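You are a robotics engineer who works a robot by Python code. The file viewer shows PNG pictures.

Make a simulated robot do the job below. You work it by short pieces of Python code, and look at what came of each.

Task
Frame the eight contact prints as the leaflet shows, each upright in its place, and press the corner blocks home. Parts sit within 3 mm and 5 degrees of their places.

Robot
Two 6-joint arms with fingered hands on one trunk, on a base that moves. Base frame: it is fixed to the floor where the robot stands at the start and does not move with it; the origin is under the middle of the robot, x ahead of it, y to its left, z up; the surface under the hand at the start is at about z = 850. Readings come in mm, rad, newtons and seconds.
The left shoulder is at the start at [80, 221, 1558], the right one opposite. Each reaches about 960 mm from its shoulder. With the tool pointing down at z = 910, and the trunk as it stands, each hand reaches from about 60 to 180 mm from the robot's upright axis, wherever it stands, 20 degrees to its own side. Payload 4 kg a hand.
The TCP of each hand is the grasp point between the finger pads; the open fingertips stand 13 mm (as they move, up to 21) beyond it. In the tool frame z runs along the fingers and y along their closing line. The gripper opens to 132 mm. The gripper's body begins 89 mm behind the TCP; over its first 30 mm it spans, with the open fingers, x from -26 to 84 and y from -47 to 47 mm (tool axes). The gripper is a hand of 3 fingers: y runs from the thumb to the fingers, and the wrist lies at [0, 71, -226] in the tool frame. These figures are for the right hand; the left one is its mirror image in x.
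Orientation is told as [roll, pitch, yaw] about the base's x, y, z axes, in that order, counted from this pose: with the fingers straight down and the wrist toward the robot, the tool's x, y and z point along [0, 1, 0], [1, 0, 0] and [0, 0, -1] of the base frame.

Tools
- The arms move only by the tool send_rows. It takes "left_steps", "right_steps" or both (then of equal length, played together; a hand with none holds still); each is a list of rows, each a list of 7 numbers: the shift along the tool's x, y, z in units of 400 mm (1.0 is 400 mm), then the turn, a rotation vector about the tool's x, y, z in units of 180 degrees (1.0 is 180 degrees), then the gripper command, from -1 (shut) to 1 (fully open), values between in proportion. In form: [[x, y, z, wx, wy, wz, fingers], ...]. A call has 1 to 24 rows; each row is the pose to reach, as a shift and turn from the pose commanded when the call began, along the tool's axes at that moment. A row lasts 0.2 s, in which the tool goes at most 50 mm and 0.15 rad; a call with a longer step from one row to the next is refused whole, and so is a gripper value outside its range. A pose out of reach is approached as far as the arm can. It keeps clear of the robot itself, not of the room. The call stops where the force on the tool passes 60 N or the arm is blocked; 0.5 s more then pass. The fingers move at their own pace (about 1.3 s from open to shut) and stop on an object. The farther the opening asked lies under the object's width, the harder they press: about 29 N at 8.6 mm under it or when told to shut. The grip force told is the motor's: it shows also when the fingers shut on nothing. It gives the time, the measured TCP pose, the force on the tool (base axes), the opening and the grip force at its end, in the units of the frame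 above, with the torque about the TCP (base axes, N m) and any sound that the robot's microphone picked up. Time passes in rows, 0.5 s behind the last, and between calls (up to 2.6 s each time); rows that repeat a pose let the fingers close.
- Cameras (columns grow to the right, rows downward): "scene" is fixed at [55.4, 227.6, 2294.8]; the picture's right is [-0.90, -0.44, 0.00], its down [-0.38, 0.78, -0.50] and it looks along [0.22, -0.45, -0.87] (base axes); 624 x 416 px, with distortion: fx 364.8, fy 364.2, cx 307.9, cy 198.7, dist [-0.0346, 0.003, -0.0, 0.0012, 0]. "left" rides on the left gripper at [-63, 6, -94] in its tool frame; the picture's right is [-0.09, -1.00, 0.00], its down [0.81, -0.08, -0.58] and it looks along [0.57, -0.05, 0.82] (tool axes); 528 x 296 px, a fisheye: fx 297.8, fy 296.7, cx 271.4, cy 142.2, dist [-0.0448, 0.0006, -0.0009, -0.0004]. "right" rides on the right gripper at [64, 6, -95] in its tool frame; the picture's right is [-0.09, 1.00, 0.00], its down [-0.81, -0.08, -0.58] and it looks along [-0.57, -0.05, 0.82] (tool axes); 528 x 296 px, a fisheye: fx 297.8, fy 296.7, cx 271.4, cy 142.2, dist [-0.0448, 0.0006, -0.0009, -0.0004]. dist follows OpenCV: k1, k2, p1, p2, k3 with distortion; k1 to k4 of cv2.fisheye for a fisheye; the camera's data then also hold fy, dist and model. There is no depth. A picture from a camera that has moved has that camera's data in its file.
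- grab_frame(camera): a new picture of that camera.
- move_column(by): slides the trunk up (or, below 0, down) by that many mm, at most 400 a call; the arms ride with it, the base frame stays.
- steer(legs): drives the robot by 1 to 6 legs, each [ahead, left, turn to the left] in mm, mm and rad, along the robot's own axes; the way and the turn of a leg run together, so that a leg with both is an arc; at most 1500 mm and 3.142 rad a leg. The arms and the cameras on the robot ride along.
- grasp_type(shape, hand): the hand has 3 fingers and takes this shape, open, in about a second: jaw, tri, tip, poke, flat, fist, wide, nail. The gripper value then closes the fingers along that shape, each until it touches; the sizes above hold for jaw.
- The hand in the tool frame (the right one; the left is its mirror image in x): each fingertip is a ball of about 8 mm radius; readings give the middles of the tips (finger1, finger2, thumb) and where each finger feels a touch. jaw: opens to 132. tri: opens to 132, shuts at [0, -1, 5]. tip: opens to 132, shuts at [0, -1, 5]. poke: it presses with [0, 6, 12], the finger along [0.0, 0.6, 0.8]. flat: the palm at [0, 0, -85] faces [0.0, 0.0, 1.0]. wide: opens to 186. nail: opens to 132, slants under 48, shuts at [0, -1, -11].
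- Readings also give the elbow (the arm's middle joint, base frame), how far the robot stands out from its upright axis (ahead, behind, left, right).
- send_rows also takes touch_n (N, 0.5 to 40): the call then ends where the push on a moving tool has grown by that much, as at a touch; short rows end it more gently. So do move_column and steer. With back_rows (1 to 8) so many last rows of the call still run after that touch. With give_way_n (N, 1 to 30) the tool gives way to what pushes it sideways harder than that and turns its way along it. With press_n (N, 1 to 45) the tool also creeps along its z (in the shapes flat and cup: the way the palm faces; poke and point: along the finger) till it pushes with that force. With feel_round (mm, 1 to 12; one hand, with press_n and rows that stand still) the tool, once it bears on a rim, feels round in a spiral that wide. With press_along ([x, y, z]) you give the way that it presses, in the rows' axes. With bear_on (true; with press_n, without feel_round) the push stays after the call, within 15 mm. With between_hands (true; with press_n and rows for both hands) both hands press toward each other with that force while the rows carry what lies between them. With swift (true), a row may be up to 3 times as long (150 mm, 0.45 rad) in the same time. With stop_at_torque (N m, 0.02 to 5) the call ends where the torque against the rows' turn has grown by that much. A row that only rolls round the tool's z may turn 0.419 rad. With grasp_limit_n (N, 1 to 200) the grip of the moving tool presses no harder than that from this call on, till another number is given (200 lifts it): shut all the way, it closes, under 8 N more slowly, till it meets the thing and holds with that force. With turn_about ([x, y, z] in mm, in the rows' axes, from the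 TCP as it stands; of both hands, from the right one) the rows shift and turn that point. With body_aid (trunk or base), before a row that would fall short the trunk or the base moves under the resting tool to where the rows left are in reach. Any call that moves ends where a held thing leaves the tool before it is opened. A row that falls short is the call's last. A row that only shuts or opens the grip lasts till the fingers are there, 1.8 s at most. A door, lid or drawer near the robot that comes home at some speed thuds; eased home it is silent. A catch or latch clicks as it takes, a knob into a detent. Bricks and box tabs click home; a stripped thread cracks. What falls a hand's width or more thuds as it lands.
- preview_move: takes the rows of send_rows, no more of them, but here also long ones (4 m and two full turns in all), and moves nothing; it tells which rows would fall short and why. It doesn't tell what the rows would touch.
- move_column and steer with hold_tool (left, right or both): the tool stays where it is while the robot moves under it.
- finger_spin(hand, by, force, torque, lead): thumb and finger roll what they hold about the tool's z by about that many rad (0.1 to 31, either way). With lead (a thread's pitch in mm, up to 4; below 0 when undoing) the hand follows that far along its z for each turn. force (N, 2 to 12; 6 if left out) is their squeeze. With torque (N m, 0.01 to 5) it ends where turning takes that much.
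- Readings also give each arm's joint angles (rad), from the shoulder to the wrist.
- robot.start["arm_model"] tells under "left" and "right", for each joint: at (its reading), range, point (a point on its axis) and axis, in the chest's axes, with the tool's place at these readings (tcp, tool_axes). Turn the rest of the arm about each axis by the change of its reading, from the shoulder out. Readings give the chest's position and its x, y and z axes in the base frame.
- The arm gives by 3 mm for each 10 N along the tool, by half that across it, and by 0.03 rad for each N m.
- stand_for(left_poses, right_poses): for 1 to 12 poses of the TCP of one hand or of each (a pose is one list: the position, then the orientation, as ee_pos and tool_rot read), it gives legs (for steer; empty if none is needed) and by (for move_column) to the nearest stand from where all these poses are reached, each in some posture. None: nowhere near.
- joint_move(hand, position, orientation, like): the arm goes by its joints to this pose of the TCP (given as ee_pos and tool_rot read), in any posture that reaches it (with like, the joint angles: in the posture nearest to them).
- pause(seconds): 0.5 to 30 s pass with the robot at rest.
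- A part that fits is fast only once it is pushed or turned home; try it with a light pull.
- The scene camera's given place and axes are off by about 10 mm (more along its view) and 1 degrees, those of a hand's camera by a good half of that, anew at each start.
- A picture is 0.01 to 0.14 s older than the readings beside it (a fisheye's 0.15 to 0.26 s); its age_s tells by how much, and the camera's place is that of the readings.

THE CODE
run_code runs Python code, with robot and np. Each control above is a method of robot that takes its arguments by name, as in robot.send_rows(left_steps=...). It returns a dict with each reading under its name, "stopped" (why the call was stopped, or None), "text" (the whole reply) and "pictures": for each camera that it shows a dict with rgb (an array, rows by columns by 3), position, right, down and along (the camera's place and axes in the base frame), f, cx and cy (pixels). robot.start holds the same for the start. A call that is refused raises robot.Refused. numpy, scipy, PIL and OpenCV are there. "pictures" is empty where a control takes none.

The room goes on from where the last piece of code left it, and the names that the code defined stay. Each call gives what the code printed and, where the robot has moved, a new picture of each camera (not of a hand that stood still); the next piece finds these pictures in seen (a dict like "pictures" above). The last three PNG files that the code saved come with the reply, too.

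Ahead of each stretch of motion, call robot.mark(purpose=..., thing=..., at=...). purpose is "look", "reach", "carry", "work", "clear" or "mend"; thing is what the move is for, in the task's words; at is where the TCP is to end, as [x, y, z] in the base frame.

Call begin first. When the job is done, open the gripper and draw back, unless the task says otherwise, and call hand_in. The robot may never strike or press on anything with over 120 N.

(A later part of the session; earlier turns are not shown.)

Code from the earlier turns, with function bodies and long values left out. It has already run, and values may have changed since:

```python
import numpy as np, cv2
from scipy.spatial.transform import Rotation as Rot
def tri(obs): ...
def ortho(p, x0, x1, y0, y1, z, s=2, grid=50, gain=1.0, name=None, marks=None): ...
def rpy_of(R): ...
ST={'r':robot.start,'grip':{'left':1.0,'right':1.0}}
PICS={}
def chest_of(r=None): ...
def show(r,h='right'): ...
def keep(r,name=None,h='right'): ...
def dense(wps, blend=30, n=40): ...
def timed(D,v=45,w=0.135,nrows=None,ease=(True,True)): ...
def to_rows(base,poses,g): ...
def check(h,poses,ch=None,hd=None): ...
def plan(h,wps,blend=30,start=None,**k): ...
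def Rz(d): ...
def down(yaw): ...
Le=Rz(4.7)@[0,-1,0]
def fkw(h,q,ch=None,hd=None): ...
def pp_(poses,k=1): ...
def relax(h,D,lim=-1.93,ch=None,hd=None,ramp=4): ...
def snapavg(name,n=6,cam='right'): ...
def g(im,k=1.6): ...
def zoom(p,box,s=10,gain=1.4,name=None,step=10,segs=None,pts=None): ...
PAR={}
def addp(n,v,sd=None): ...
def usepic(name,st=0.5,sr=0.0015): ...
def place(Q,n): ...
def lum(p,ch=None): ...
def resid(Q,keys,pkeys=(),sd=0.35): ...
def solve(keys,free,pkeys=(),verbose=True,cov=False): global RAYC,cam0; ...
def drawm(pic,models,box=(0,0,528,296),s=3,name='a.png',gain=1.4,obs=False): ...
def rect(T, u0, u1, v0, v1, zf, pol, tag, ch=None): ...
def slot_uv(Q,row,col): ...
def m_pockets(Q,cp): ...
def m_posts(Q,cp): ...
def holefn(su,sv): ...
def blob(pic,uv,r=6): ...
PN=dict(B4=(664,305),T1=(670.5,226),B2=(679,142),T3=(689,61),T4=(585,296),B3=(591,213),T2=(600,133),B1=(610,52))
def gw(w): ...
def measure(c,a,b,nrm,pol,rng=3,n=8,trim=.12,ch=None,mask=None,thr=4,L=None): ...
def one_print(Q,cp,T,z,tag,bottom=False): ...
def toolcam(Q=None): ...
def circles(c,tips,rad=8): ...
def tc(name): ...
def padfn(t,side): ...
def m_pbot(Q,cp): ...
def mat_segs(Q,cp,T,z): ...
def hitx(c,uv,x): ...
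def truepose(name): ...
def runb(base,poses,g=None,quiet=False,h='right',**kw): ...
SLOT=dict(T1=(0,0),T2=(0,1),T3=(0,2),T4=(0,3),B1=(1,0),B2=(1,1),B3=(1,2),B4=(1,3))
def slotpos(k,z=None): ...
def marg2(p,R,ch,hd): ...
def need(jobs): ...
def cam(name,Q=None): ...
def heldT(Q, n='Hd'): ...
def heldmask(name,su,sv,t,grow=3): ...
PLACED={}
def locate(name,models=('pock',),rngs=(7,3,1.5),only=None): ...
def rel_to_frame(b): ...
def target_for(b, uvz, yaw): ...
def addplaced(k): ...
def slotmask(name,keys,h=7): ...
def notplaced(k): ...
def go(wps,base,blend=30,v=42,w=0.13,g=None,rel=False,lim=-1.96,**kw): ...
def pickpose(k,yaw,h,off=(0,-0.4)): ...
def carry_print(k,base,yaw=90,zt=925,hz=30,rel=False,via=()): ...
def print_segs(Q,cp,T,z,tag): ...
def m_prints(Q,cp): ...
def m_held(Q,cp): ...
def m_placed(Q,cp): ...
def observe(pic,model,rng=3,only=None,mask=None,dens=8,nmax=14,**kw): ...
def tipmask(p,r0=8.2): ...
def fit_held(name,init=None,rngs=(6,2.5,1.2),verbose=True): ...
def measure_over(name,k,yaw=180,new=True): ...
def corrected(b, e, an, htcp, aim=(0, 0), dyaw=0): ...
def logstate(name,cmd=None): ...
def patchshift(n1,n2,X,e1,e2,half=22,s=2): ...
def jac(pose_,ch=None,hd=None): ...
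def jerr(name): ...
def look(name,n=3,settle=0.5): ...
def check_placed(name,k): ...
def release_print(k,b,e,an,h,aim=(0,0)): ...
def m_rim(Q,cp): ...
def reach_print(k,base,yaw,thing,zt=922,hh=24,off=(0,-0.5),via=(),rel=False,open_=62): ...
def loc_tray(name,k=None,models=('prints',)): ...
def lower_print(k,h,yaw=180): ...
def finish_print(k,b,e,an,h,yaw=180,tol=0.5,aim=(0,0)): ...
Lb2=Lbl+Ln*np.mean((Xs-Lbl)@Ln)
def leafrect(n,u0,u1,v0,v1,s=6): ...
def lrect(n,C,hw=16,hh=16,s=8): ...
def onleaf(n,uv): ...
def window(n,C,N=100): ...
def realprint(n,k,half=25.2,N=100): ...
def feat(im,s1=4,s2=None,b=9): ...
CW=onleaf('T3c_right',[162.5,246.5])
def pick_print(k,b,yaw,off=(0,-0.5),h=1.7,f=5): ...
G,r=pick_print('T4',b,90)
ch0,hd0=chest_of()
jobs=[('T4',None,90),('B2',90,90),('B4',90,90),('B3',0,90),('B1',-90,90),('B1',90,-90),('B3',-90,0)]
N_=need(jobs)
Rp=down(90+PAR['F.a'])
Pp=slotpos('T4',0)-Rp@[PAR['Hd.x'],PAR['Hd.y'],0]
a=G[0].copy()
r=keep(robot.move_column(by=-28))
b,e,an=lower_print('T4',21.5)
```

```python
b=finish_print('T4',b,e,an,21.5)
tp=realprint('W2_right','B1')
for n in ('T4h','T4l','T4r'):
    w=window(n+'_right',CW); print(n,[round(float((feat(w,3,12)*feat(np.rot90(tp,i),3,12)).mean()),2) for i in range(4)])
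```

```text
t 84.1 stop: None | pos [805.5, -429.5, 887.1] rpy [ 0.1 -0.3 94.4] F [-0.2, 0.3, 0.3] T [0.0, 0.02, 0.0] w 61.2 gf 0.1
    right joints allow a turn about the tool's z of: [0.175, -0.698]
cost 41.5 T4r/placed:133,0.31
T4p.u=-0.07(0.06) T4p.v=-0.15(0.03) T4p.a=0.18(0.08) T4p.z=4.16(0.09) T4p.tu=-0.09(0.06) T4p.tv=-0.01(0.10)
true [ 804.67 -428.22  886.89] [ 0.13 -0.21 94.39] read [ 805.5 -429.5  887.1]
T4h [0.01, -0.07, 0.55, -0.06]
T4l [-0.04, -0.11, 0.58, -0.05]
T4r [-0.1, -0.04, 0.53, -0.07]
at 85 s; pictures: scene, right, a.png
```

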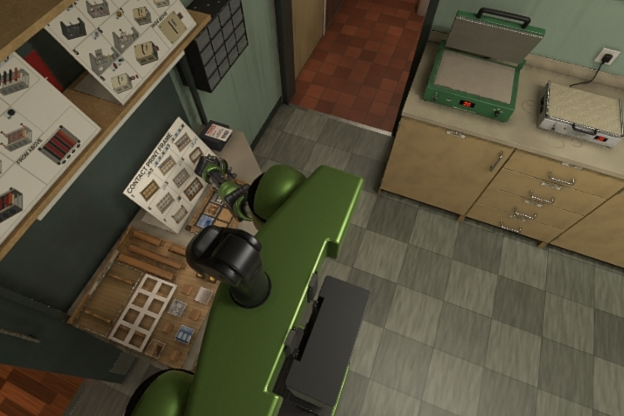

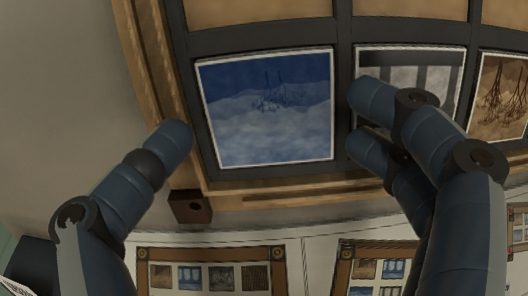

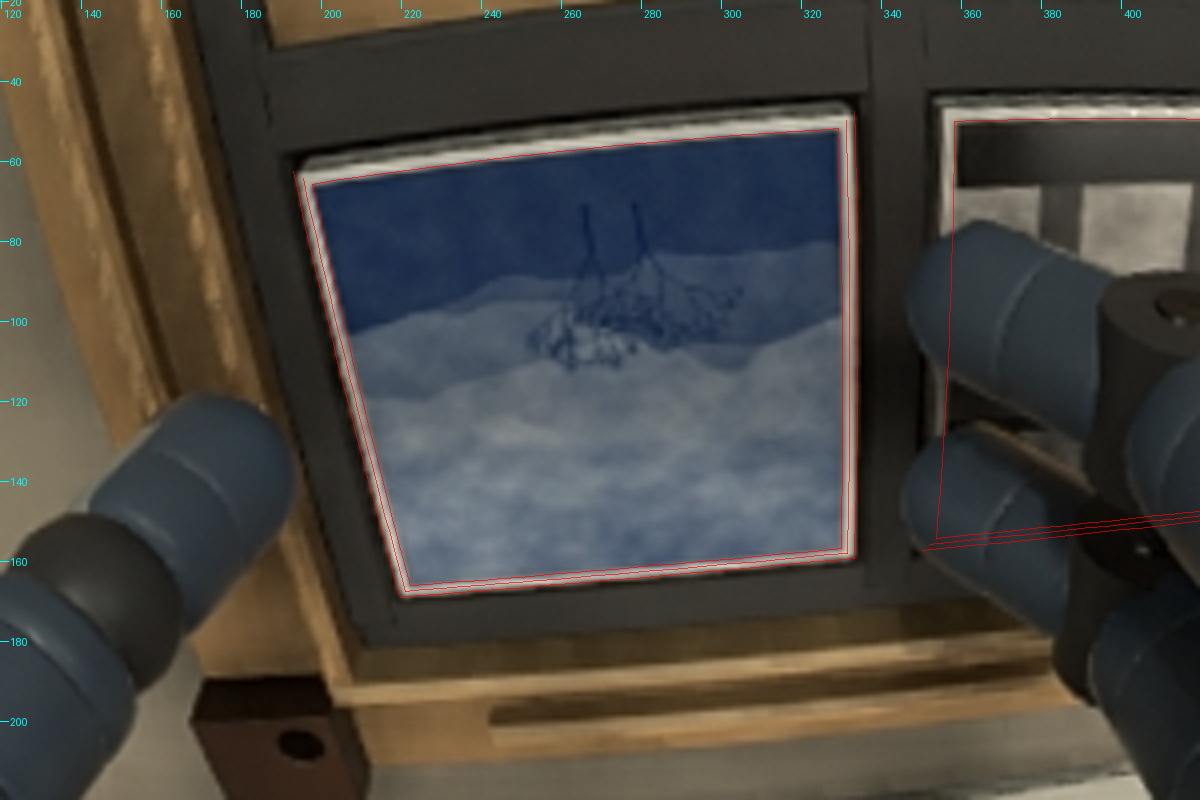

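```python
b=reach_print('B1',b,90,'sepia facade print',zt=922,hh=22)
```

```text
rows 16 margin 0.10 jump 0.20 every row is in reach
t 89.1 stop: None | pos [611.4, 46.2, 895.0] rpy [-0.2  0.2 96.4] F [0.4, 0.3, 0.1] T [0.0, 0.02, 0.0] w 61.6 gf 0.2
    right joints allow a turn about the tool's z of: [0.175, -1.745]
cost 34.3 B1g/prints:87,0.31
B1.x=611.59(0.27) B1.y=47.62(0.18) B1.a=5.70(0.15)
true [611.29  46.18 893.84] [-0.03  0.32 96.64] reading [611.7  46.1 894.5]
[[12.2, 39.1, 5.9], [-12.5, 39.4, 5.0], [-0.5, -39.5, 4.4]]
at 90 s; pictures: scene, right, a.png
```

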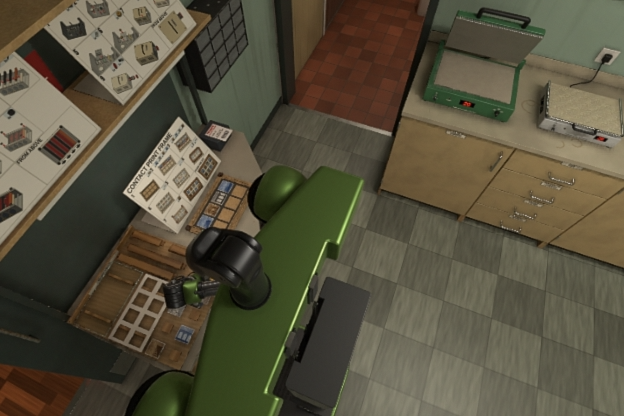

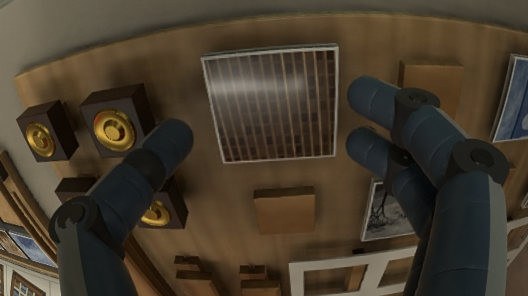

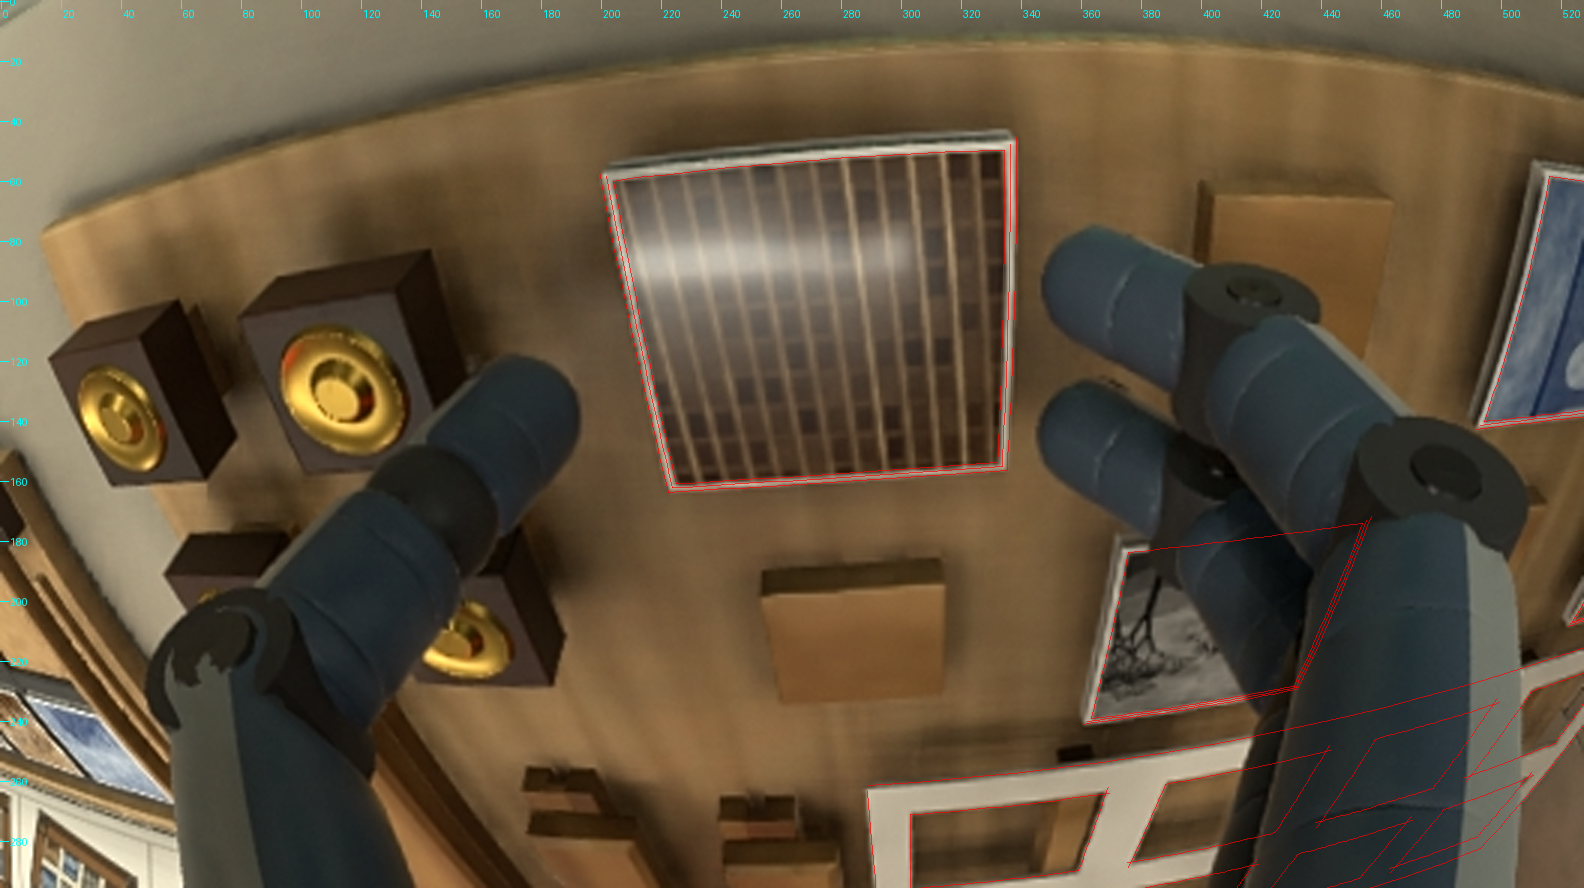

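```python
c1=cam('B1g_right'); 
print(tri([(c1,[113,132]),(cam('W2_right'),[337,-4]),(cam('T2g_right'),[24.5,135.5]),(cam('drive1_right'),[7.5,51])]))
print(tri([(c1,[38,139.5]),(cam('drive1_right'),[29.5,113.7])]))
print(tri([(cam('W2_right'),[241.5,22.5]),(cam('drive1_right'),[47,26]),(cam('T2g_right'),[58,196])]))
print(tri([(cam('W1_right'),[516,51]),(cam('drive1_right'),[72.5,100]),(cam('T2g_right'),[19.5,196])]))
ortho(c1,580,720,-120,30,884,s=6,grid=10,gain=1.8,name='a.png'); ortho(cam('drive1_right'),580,720,-120,30,884,s=6,grid=10,gain=1.8,name='b.png')
```

```text
(array([615.11, -26.41, 886.19]), [array([-0.9, -0.8]), array([-3.2, -1.7]), array([-0.3, -0.8]), array([-1.4, -1.6])])
(array([619.97, -82.16, 886.87]), [array([-0.3,  0. ]), array([ 0.1, -0.2])])
(array([668.33, -21.09, 886.69]), [array([ 1.5, -2.6]), array([-0.1, -0.9]), array([1. , 1.7])])
(array([674.78, -75.77, 887.53]), [array([-0.2, -0.9]), array([ 0.5, -0.8]), array([-0.3,  1. ])])
at 90 s; pictures: a.png, b.png
```

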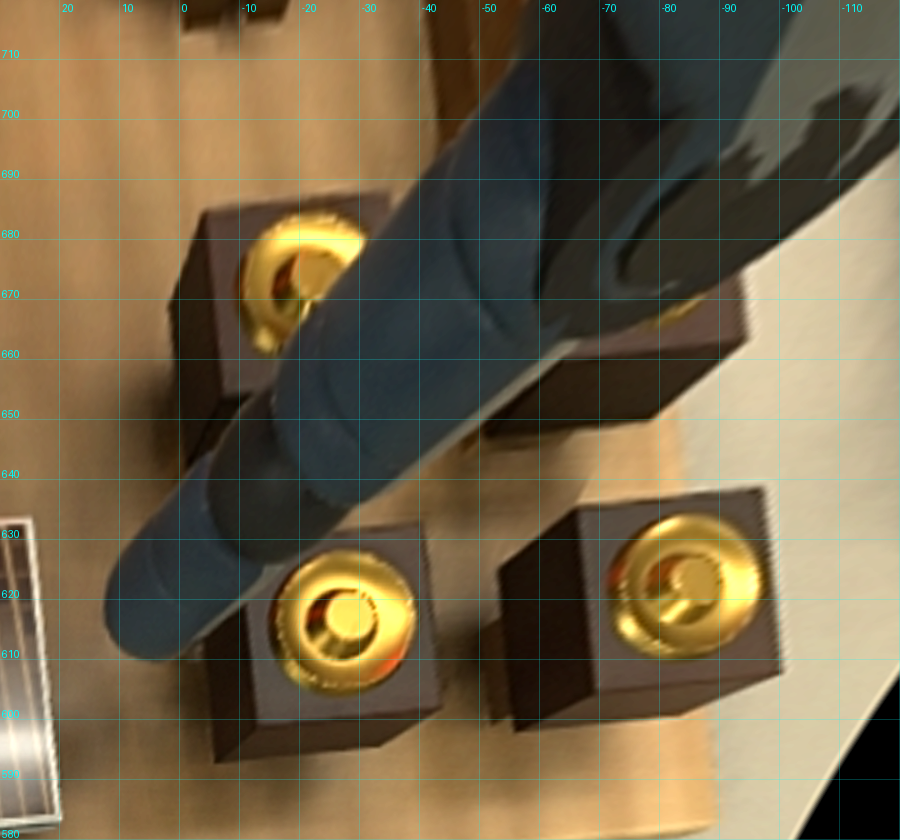

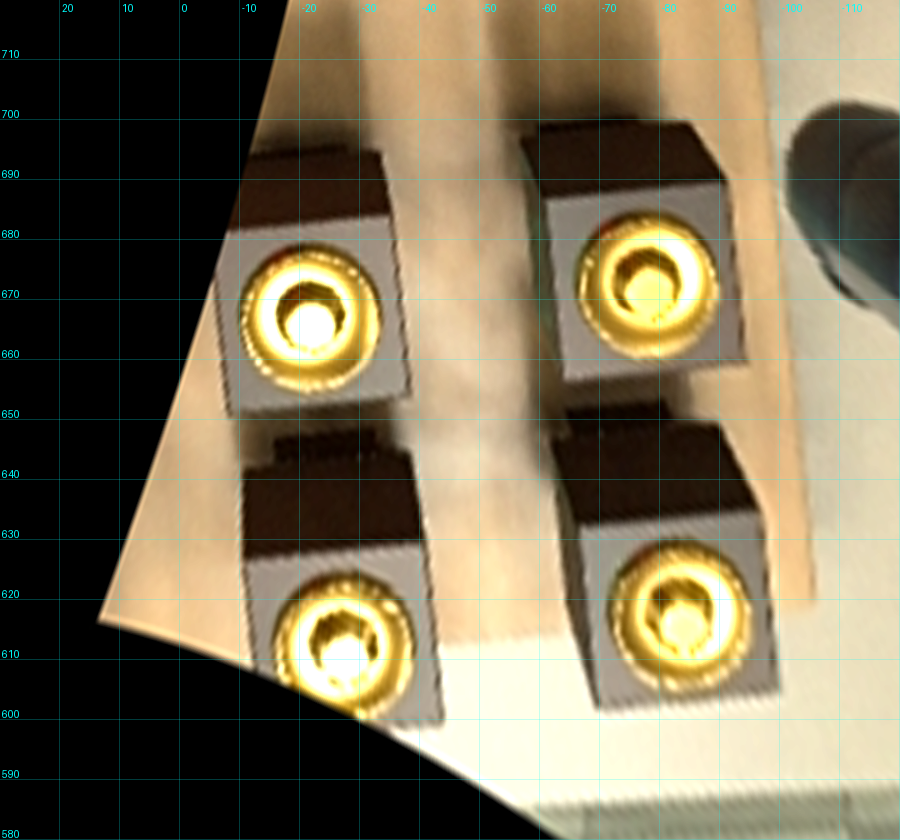

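```python
G,r=pick_print('B1',b,90,h=1.9)
def turnpath(a,c,dyaw,lift,zt,n=80,ease=0.12):
    # rise from a, travel to above c while turning by dyaw (deg), sink to c
    pa=a[0].copy(); pa[2]=lift; pc=c[0].copy(); pc[2]=zt; k=int(abs(dyaw)//60)+2
    wps=[]
    Rres=Rot.from_matrix(c[1]@(Rz(dyaw)@a[1]).T).as_rotvec()
    for t in np.linspace(0,1,k):
        p=pa+(pc-pa)*t; p[2]=max(p[2],zt) if 0<t<1 else p[2]
        wps.append((p,Rot.from_rotvec(Rres*t).as_matrix()@Rz(dyaw*t)@a[1]))
    return wps+[c]
Rp=down(-90+PAR['F.a']); Pp=slotpos('B1',0)-Rp@[PAR['Hd.x'],PAR['Hd.y'],0]; Pp[2]=PAR['F.z']+35
wps=turnpath(G,(Pp,Rp),-181.5,915,920)
D=dense([G]+wps,20,n=20); D2=relax('right',D,lim=-1.95); pr=timed(D2,v=42,w=.13); print(check('right',pr)); pp_(pr,2)
```

```text
cost 73.0 B1/held:175,0.44
Hd.x=-0.41(0.05) Hd.y=-0.92(0.03) Hd.z=2.37(0.07) Hd.p=0.15(0.16) Hd.q=-0.35(0.09) Hd.a=-0.03(0.07)
t 92.5 stop: None | pos [612.1, 47.1, 875.4] rpy [ 0.1 -0.2 95.5] F [-0.4, 0.9, 0.2] T [-0.02, 0.0, 0.0] w 52.2 gf 4.8
    right_touch: [[11.3, 28.1, 4.2], [-11.9, 28.1, 4.8], [0.2, -27.7, 3.9]]
    right joints allow a turn about the tool's z of: [0.349, -1.745]
cost 47.0 B1/held:132,0.30
Hd.x=-0.34(0.05) Hd.y=-0.99(0.03) Hd.z=1.80(0.08) Hd.p=0.11(0.16) Hd.q=-0.08(0.10) Hd.a=-0.12(0.07)
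(array([0.14, 0.17, 0.15, 0.13, 0.13, 0.14, 0.14, 0.13, 0.11, 0.1 , 0.09, 0.09, 0.08, 0.08, 0.07, 0.07, 0.08, 0.08, 0.08, 0.1 , 0.11, 0.13, 0.14, 0.14, 0.13,
       0.14, 0.17, 0.18, 0.15, 0.16]), np.float64(0.10428405925946327))
   [612.  48. 888.] [-2. -1. 96.]
   [616.  38. 914.] [-10.  -5.  89.]
   [624.  16. 917.] [-14.  -9.  77.]
   [632.  -5. 919.] [-16. -15.  64.]
   [641. -28. 920.] [-14. -19.  50.]
   [650. -51. 920.] [-11. -22.  35.]
   [659. -74. 920.] [ -7. -25.  20.]
   [668. -98. 920.] [ -1. -26.   4.]
   [ 677. -121.  920.] [  4. -26. -12.]
   [ 685. -144.  920.] [  9. -24. -28.]
   [ 694. -167.  920.] [ 13. -20. -43.]
   [ 703. -190.  920.] [ 15. -16. -57.]
   [ 711. -210.  920.] [ 13.  -9. -69.]
   [ 719. -231.  918.] [  9.  -4. -82.]
   [ 722. -238.  906.] [  1.  -1. -86.]
at 93 s; pictures: scene, right
```

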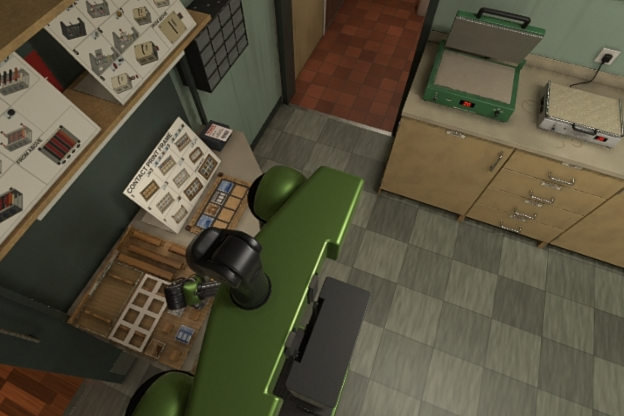

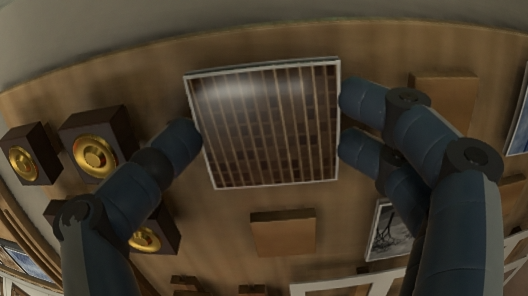

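```python
def hmap(X):
    x,y=X[0],X[1]; h=851
    t=Rz(-6)@np.array([x-612,y-48,0]); f=Rz(-PAR['F.a'])@np.array([x-PAR['F.x'],y-PAR['F.y'],0])
    if -50<t[0]<470 and -165<t[1]<290: h=880
    if -25<t[0]<80 and -155<t[1]<-50 and BLOCKS_LEFT: h=890
    if t[0]>85 and -165<t[1]<-10: h=886
    if abs(f[0])<110 and abs(f[1])<170: h=FRAME_TOP
    lf_=(X-Lb2)
    if -10<lf_@Le<430:
        d=lf_@(Rz(4.7)@[1,0,0])
        if d>0: h=max(h,852+d*1.732)
    return h
BLOCKS_LEFT=True; FRAME_TOP=875
def clearance(pr,extra=(),w=36):
    pts=[(np.array(t,float),9) for t in ([12,w,5],[-12,w,5],[0,-w,5])]+[(np.array(t,float),0) for t in extra]; out=[]
    for p,R in pr: out.append(min((p+R@t)[2]-r_-hmap(p+R@t) for t,r_ in pts))
    return np.round(out).astype(int)
PC=[[a,b_,7] for a in (28,-28) for b_ in (28,-28)]
def arcpath(a,c,dyaw,zt,bulge=(0,0,0),rise=22,sink=12,n=70,lim=-1.95):
    pa=a[0]+[0,0,rise]; pc=c[0]+[0,0,sink]; Rres=Rot.from_matrix(c[1]@(Rz(dyaw)@a[1]).T).as_rotvec(); M=[]
    for t in np.linspace(0,1,n):
        s=t*t*(3-2*t)*.6+.4*t; p=pa+(pc-pa)*s+np.array(bulge)*np.sin(np.pi*s)
        hump=np.sin(np.pi*t)**0.6 if 0<t<1 else 0; p[2]=p[2]+max(0,zt-(pa[2]+pc[2])/2)*hump
        M.append((p,Rot.from_rotvec(Rres*s).as_matrix()@Rz(dyaw*s)@a[1]))
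    M=relax('right',M,lim=lim,ramp=7)
    return [(a[0]+(pa-a[0])*t,a[1]) for t in np.linspace(0,1,6)[:-1]]+M+[(pc+(c[0]-pc)*t,c[1]) for t in np.linspace(0,1,5)[1:]]
def goD(D,base,v=42,w=.135,g=None,extra=(),wd=36,dry=False,**kw):
    pr=timed(D,v=v,w=w); ms,j=check('right',pr); cl=clearance(pr,extra,wd)
    rows=[pr[i] for i in np.round(np.linspace(0,len(pr)-1,min(24,len(pr)))).astype(int)]
    txt=robot.preview_move(right_steps=to_rows(base,rows,ST['grip']['right']))['text'].split('\n')[0]
    print('rows',len(pr),'margin %.2f jump %.2f'%(ms.min(),j),txt,'\nclear',cl,'max tilt %.0f'%max(np.degrees(np.arccos(min(1,-R[2,2]))) for _,R in pr))
    if dry: return pr
    if not txt.startswith('every') or cl[4:-4].min()<14: print(ms); raise SystemExit('not moved')
    if callable(g): g=g(len(pr))
    r=runb(base,pr,g=g,**kw); ST['cmd']=pr[-1]; return r
D=arcpath(G,(Pp,Rp),-181.5,945,bulge=(45,20,0),sink=6)
del PN['B1']
robot.mark(purpose='carry',thing='sepia facade print',at=list(slotpos('B1',886)))
r=goD(D,G,extra=PC)
b,e,an=lower_print('B1',21.5,yaw=0)
drawm('B1l_right',['pock','placed','rim'],name='a.png')
```

```text
rows 29 margin 0.07 jump 0.10 right hand would fall short: row 23 (row 23: joint 5 at its end (1 is at the shoulder); short by 9.0 mm and 5.952 rad; another posture of the arm reaches the last pose; with body_aid the robot looks for a place from which the rows are in reach) 
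clear [-2 16 22 15 18 20 21 22 22 23 23 23 23 24 24 24 24 35 45 64 61 42 41 38 36 33 30 21 11] max tilt 30
[0.11 0.07 0.09 0.11 0.11 0.11 0.11 0.1  0.1  0.09 0.09 0.08 0.08 0.07 0.07 0.08 0.08 0.09 0.1  0.11 0.12 0.12 0.13 0.13 0.13 0.11 0.1  0.13 0.16]
Traceback (most recent call last):
  File "code72", line 40, in <module>
    r=goD(D,G,extra=PC)
  File "code72", line 34, in goD
    if not txt.startswith('every') or cl[4:-4].min()<14: print(ms); raise SystemExit('not moved')
                                                                    ^^^^^^^^^^^^^^^^^^^^^^^^^^^^^
SystemExit: not moved
at 93 s; pictures: scene
```

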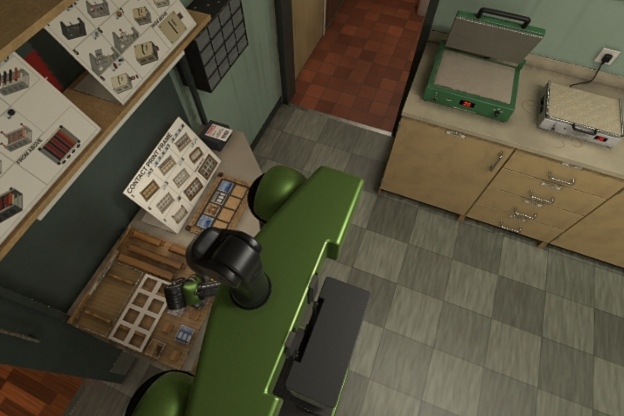

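```python
def to_rows(base,poses,g):
    p0,Ra=base; g=np.broadcast_to(g,(len(poses),)); out=[]; prev_=np.zeros(3)
    for (p,R),gg in zip(poses,g):
        rv=Rot.from_matrix(Ra.T@R).as_rotvec(); n=np.linalg.norm(rv)
        if n>1:
            alt=rv*(1-2*np.pi/n)
            if np.linalg.norm(alt-prev_)<np.linalg.norm(rv-prev_): rv=alt
        prev_=rv; out.append(list(map(float,np.r_[Ra.T@(p-p0)/400,rv/np.pi,gg])))
    return out
r=goD(D,G,extra=PC)
b,e,an=lower_print('B1',21.5,yaw=0)
drawm('B1l_right',['pock','placed','rim'],name='a.png')
```

```text
rows 29 margin 0.07 jump 0.10 every row is in reach 
clear [-2 16 22 15 18 20 21 22 22 23 23 23 23 24 24 24 24 35 45 64 61 42 41 38 36 33 30 21 11] max tilt 30
t 99.9 stop: None | pos [720.3, -237.9, 899.9] rpy [  0.1  -0.2 -86.2] F [-0.5, 0.9, -0.5] T [0.01, 0.02, 0.0] w 52.1 gf 5.0
    right_touch: [[11.6, 27.9, 5.5], [-12.3, 28.3, 5.0], [0.2, -27.8, 4.1]]
    right joints allow a turn about the tool's z of: [1.745, -0.349]
cost 22.4 B1h/pock:46,0.14 B1h/placed:30,0.46

held [-0.3  -0.67  1.79  0.98  0.35  0.09] | offset [-3.28 -0.98 34.23] angles [ 0.88 -0.38 -0.61] | tcp over floor 36.0
t 101.7 stop: None | pos [722.2, -238.2, 885.2] rpy [ -0.3   0.3 -85.6] F [-0.5, -0.2, -0.4] T [0.01, 0.02, 0.02] w 52.1 gf 5.1
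    right_touch: [[11.1, 27.9, 5.6], [-11.9, 28.3, 5.0], [0.3, -27.3, 4.2]]
    right joints allow a turn about the tool's z of: [1.745, -0.524]
cost 41.2 B1l/pock:29,0.41 B1l/placed:54,0.58

held [-0.26 -0.73  1.72  0.55  0.4   0.03] | offset [-0.67 -0.1  19.92] angles [ 0.91 -0.05 -0.07] | tcp over floor 21.6
at 102 s; pictures: scene, right, a.png
```

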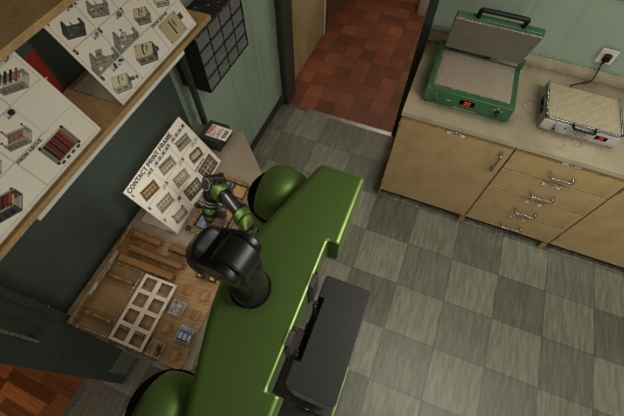

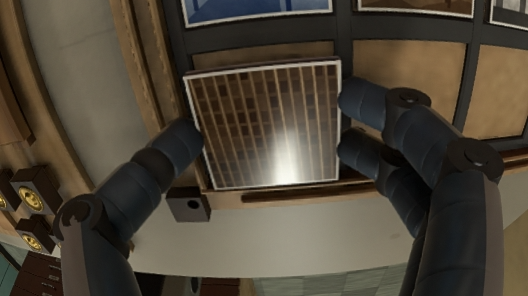

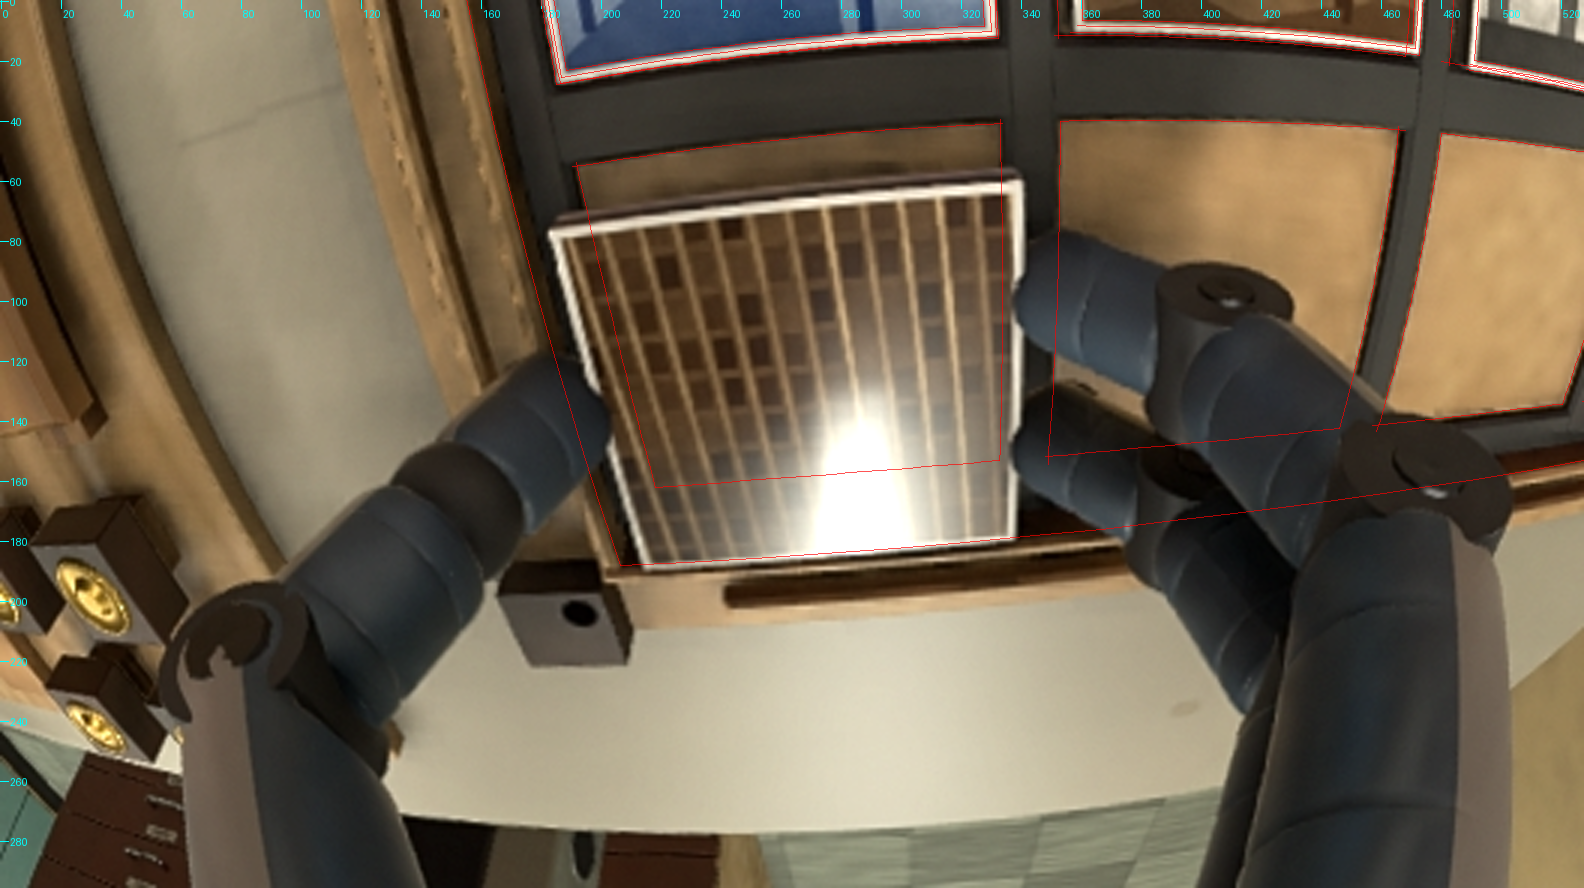

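```python
def offs(name,k,yaw):
    b=truepose(name+'_right'); X,Rm=rel_to_frame(b); return X-np.r_[slot_uv(PAR,*SLOT[k]),0],np.degrees(Rot.from_matrix(Rz(-yaw)@Rm).as_euler('xyz'))
pic='B1l_right'; m=tipmask(PICS[pic],9.5)|heldmask('B1l',28,28,4.5)
observe(pic,'pock',1.5,only=notplaced,mask=m|slotmask('B1l',PLACED),thr=6,dens=4,trim=.06); print(observe(pic,'post',3,mask=m,thr=6,dens=3),observe(pic,'rim',2,mask=m,thr=6,nmax=40,trim=.02))
for ms_ in (['pock'],['pock','post'],['pock','post','rim'],['pock','post','placed']):
    solve([(pic,m_) for m_ in ms_],[pic+'.*']); print(ms_,*offs('B1l','B1',0))
solve([(pic,m_) for m_ in ('pock','post')],[pic+'.*'],verbose=False)
drawm(pic,['pock','placed','rim','post'],(130,0,528,240),4,name='a.png')
```

```text
12 8
cost 8.6 B1l/pock:60,0.11

['pock'] [-0.94 -0.24 19.51] [ 0.82 -0.25 -0.05]
cost 9.8 B1l/pock:60,0.12 B1l/post:12,0.17

['pock', 'post'] [-0.96 -0.21 19.45] [ 0.79 -0.34 -0.06]
cost 10.3 B1l/pock:60,0.12 B1l/post:12,0.13 B1l/rim:8,0.15

['pock', 'post', 'rim'] [-0.96 -0.18 19.48] [ 0.78 -0.38 -0.05]
cost 50.2 B1l/pock:60,0.32 B1l/post:12,0.08 B1l/placed:54,0.67

['pock', 'post', 'placed'] [-0.87 -0.17 19.5 ] [ 0.77 -0.31 -0.02]
at 102 s; pictures: a.png
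```

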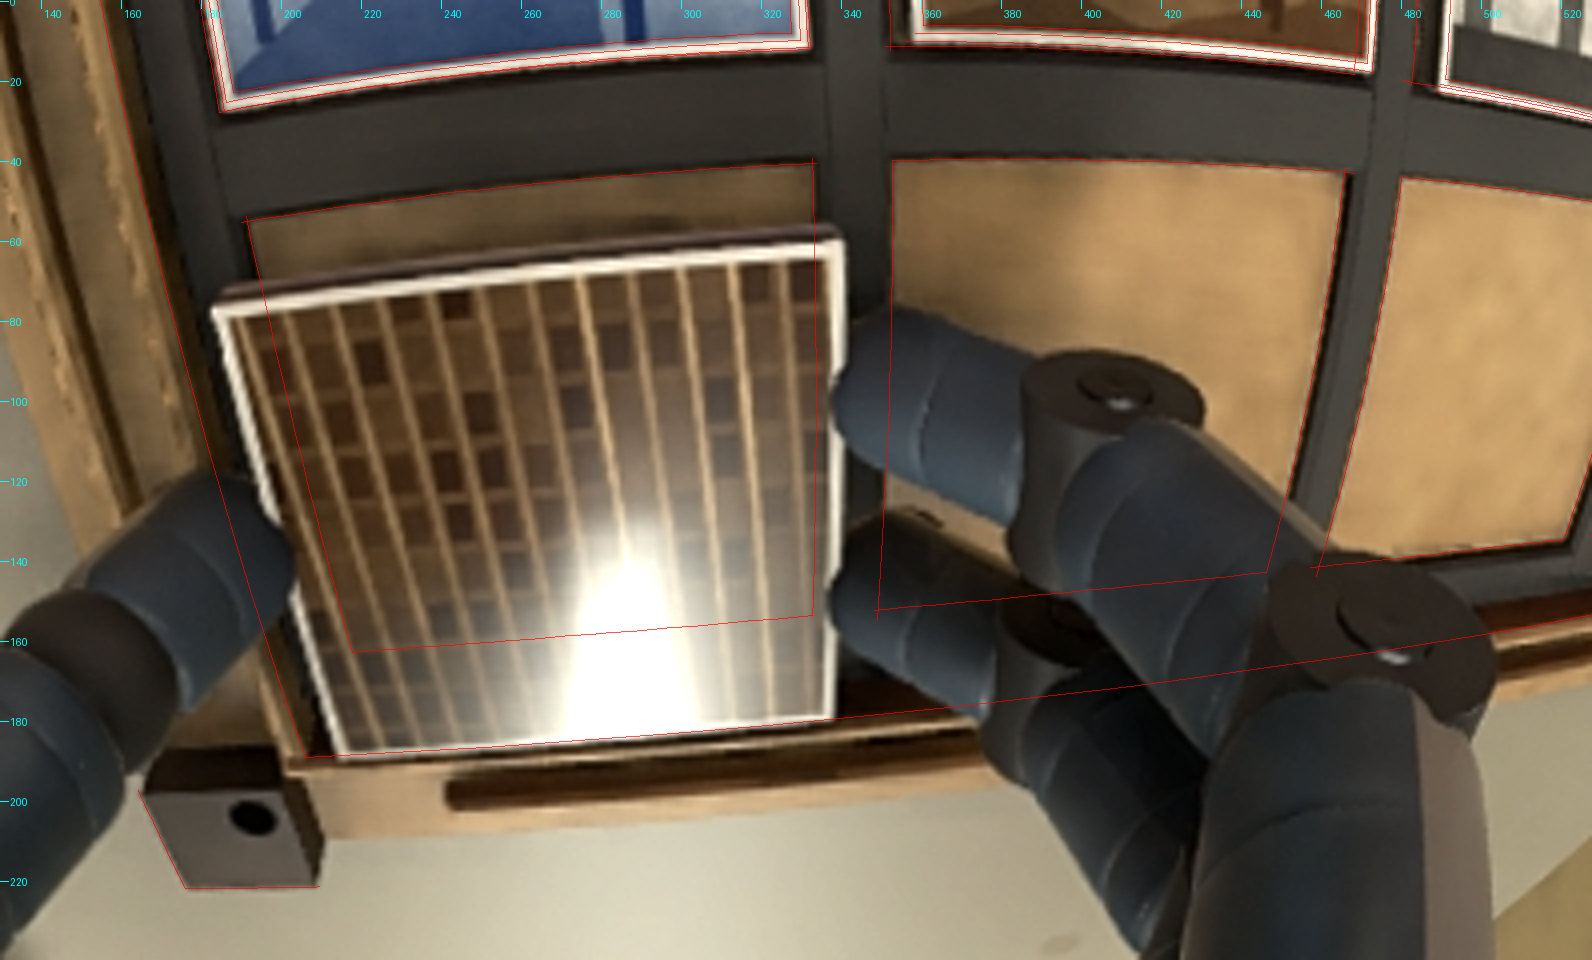

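```python
def locate_frame(name,m,use_placed=True,rngs=(9,4,1.5),skip=None,verbose=True):
    pic=name+'_right'
    for rng in rngs:
        sm=slotmask(name,PLACED)
        observe(pic,'pock',rng,only=notplaced,mask=m|sm,thr=6,dens=5,trim=.08); ms_=['pock']
        observe(pic,'post',rng,mask=m,thr=8,dens=3); ms_.append('post')
        if use_placed: observe(pic,'placed',min(rng,5),mask=m,thr=6,dens=14,only=(lambda s: not s.startswith(skip)) if skip else None); ms_.append('placed')
        if rng<2: observe(pic,'rim',rng,mask=m|sm,thr=6,nmax=30,trim=.03); ms_.append('rim')
        solve([(pic,m_) for m_ in ms_],[pic+'.*'],verbose=verbose and rng==rngs[-1])
    return truepose(pic)
def measure_over(name,k,yaw=180,new=True):
    p=look(name) if new else PICS[name+'_right']
    fit_held(name,verbose=False)
    b=locate_frame(name,tipmask(p,9.5)|heldmask(name,28,28,4.5)); e,an=offs(name,k,yaw)
    print('held',np.array([PAR['Hd.'+c] for c in 'xyzpqa']),'| offset',e,'angles',an,'| tcp over floor %.1f'%(b[0][2]-PAR['F.z']))
    return b,e,an
def check_placed(name,k):
    pic=name+'_right'; p=PICS[pic]; tm=tipmask(p,9)
    locate_frame(name,tm,rngs=(5,3,1.5),skip=k,verbose=False)
    for rng in (6,2.5,1.2):
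        observe(pic,'placed',rng,only=lambda s: s.startswith(k),mask=tm,thr=6,dens=4,nmax=16,trim=.05)
        solve([(pic,'placed')],[k+'p.*'],verbose=rng==1.2)
    b=truepose(pic); print('true',b[0],np.degrees(rpy_of(b[1])),'read',p['tcp']); return b
b,e,an=measure_over('B1l','B1',0,new=False)
b=finish_print('B1',b,e,an,21.4,yaw=0)
```

```text
cost 32.8 B1l/pock:48,0.18 B1l/post:12,0.15 B1l/placed:31,0.70 B1l/rim:8,0.11

held [-0.26 -0.73  1.72  0.55  0.4   0.03] | offset [-0.89 -0.18 19.5 ] angles [ 0.78 -0.35 -0.04] | tcp over floor 21.2
cost 39.7 B1t0/pock:45,0.28 B1t0/post:12,0.15 B1t0/placed:33,0.85 B1t0/rim:9,0.19

held [-0.28 -0.71  1.74  0.61  0.38  0.05] | offset [-0.01  0.13 19.01] angles [ 0.81 -0.24 -0.03] | tcp over floor 20.7
   F [0.3, 0.7, 0.0]
t 104.2 stop: None | pos [723.2, -238.8, 883.5] rpy [ -0.3   0.3 -85.6] F [-0.6, 0.2, 0.6] T [0.02, 0.01, 0.02] w 61.0 gf 0.0
    right joints allow a turn about the tool's z of: [1.745, -0.524]
cost 43.5 B1r/placed:131,0.31
B1p.u=0.05(0.05) B1p.v=0.06(0.03) B1p.a=0.12(0.08) B1p.z=4.13(0.09) B1p.tu=-0.02(0.06) B1p.tv=-0.00(0.10)
true [ 721.61 -237.71  885.49] [ -0.2    0.1  -85.56] read [ 723.1 -238.8  883.5]
at 105 s; pictures: scene, right, a.png
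```

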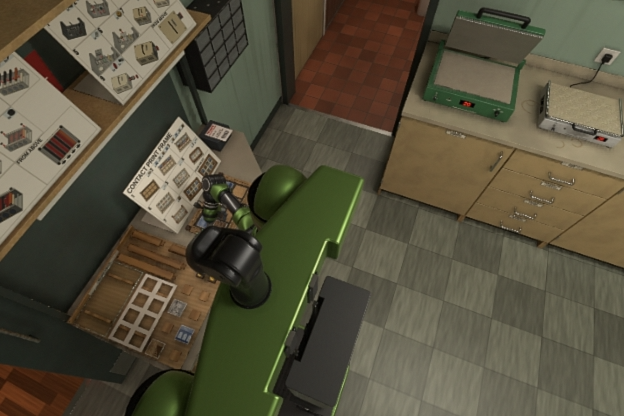

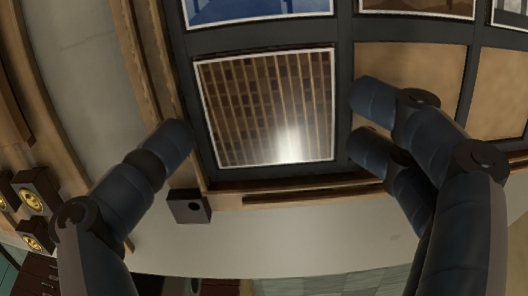

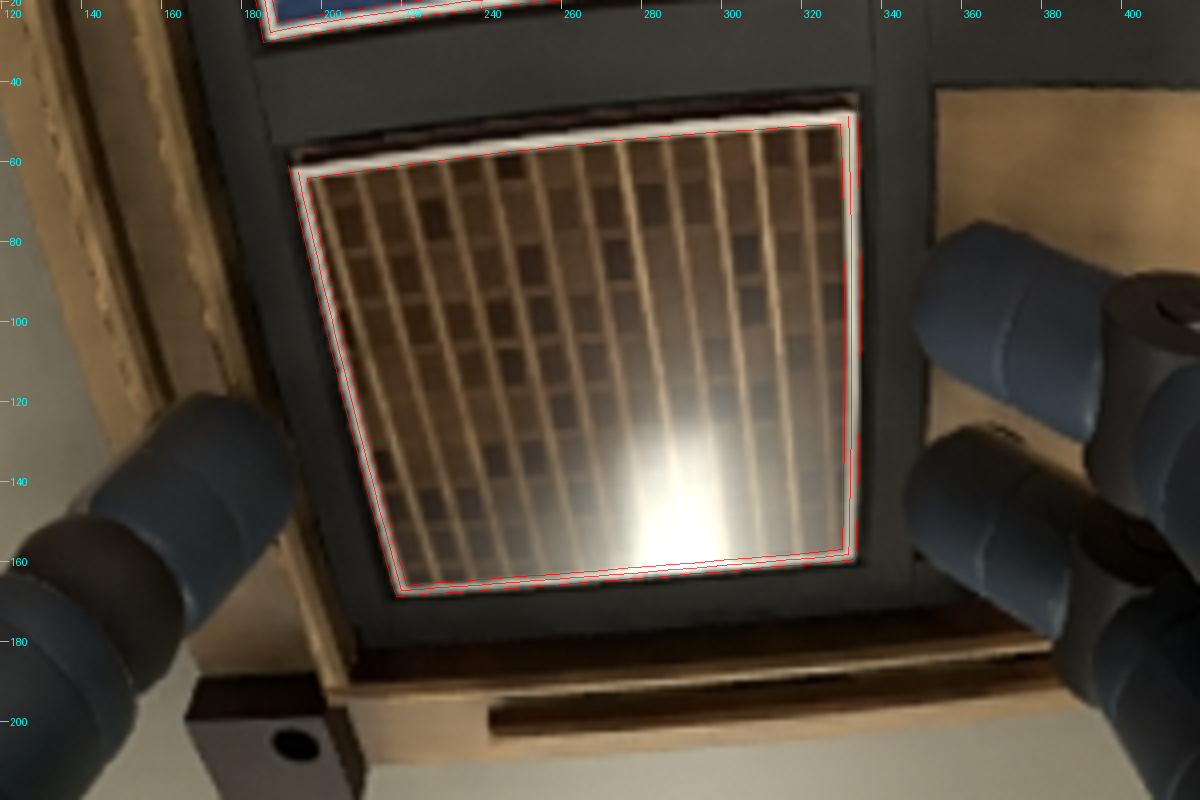

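```python
b=reach_print('B3',b,-90,'blue arches print',zt=922,hh=22)
G,r=pick_print('B3',b,-90,h=1.9)
```

```text
rows 14 margin 0.13 jump 0.11 every row is in reach
t 108.4 stop: None | pos [595.1, 203.6, 895.7] rpy [  0.5  -0.1 -83.5] F [0.0, 0.0, -0.4] T [-0.03, 0.01, 0.0] w 61.5 gf 0.2
    right joints allow a turn about the tool's z of: [0.698, -1.396]
cost 37.1 B3g/prints:92,0.33
B3.x=595.96(0.09) B3.y=203.77(0.30) B3.a=5.80(0.12)
true [594.84 202.84 896.74] [  0.51  -0.12 -83.35] reading [595.4 203.2 896. ]
[[11.4, 39.0, 5.9], [-12.0, 38.6, 5.5], [-0.9, -40.7, 4.3]]
cost 77.9 B3/held:159,0.45
Hd.x=-1.51(0.06) Hd.y=-0.19(0.03) Hd.z=1.49(0.07) Hd.p=0.36(0.15) Hd.q=2.10(0.10) Hd.a=0.29(0.07)
t 112.0 stop: None | pos [596.3, 203.4, 874.5] rpy [ -0.3   0.3 -84.7] F [0.6, -0.1, -0.1] T [0.0, 0.01, 0.01] w 52.2 gf 5.7
    right_touch: [[11.4, 27.3, 5.3], [-12.0, 27.4, 5.4], [-0.4, -27.6, 3.9]]
    right joints allow a turn about the tool's z of: [0.698, -1.571]
cost 52.1 B3/held:124,0.38
Hd.x=-0.13(0.06) Hd.y=-0.51(0.04) Hd.z=0.84(0.10) Hd.p=0.23(0.17) Hd.q=-0.18(0.11) Hd.a=-0.06(0.08)
at 112 s; pictures: scene, right, a.png
```

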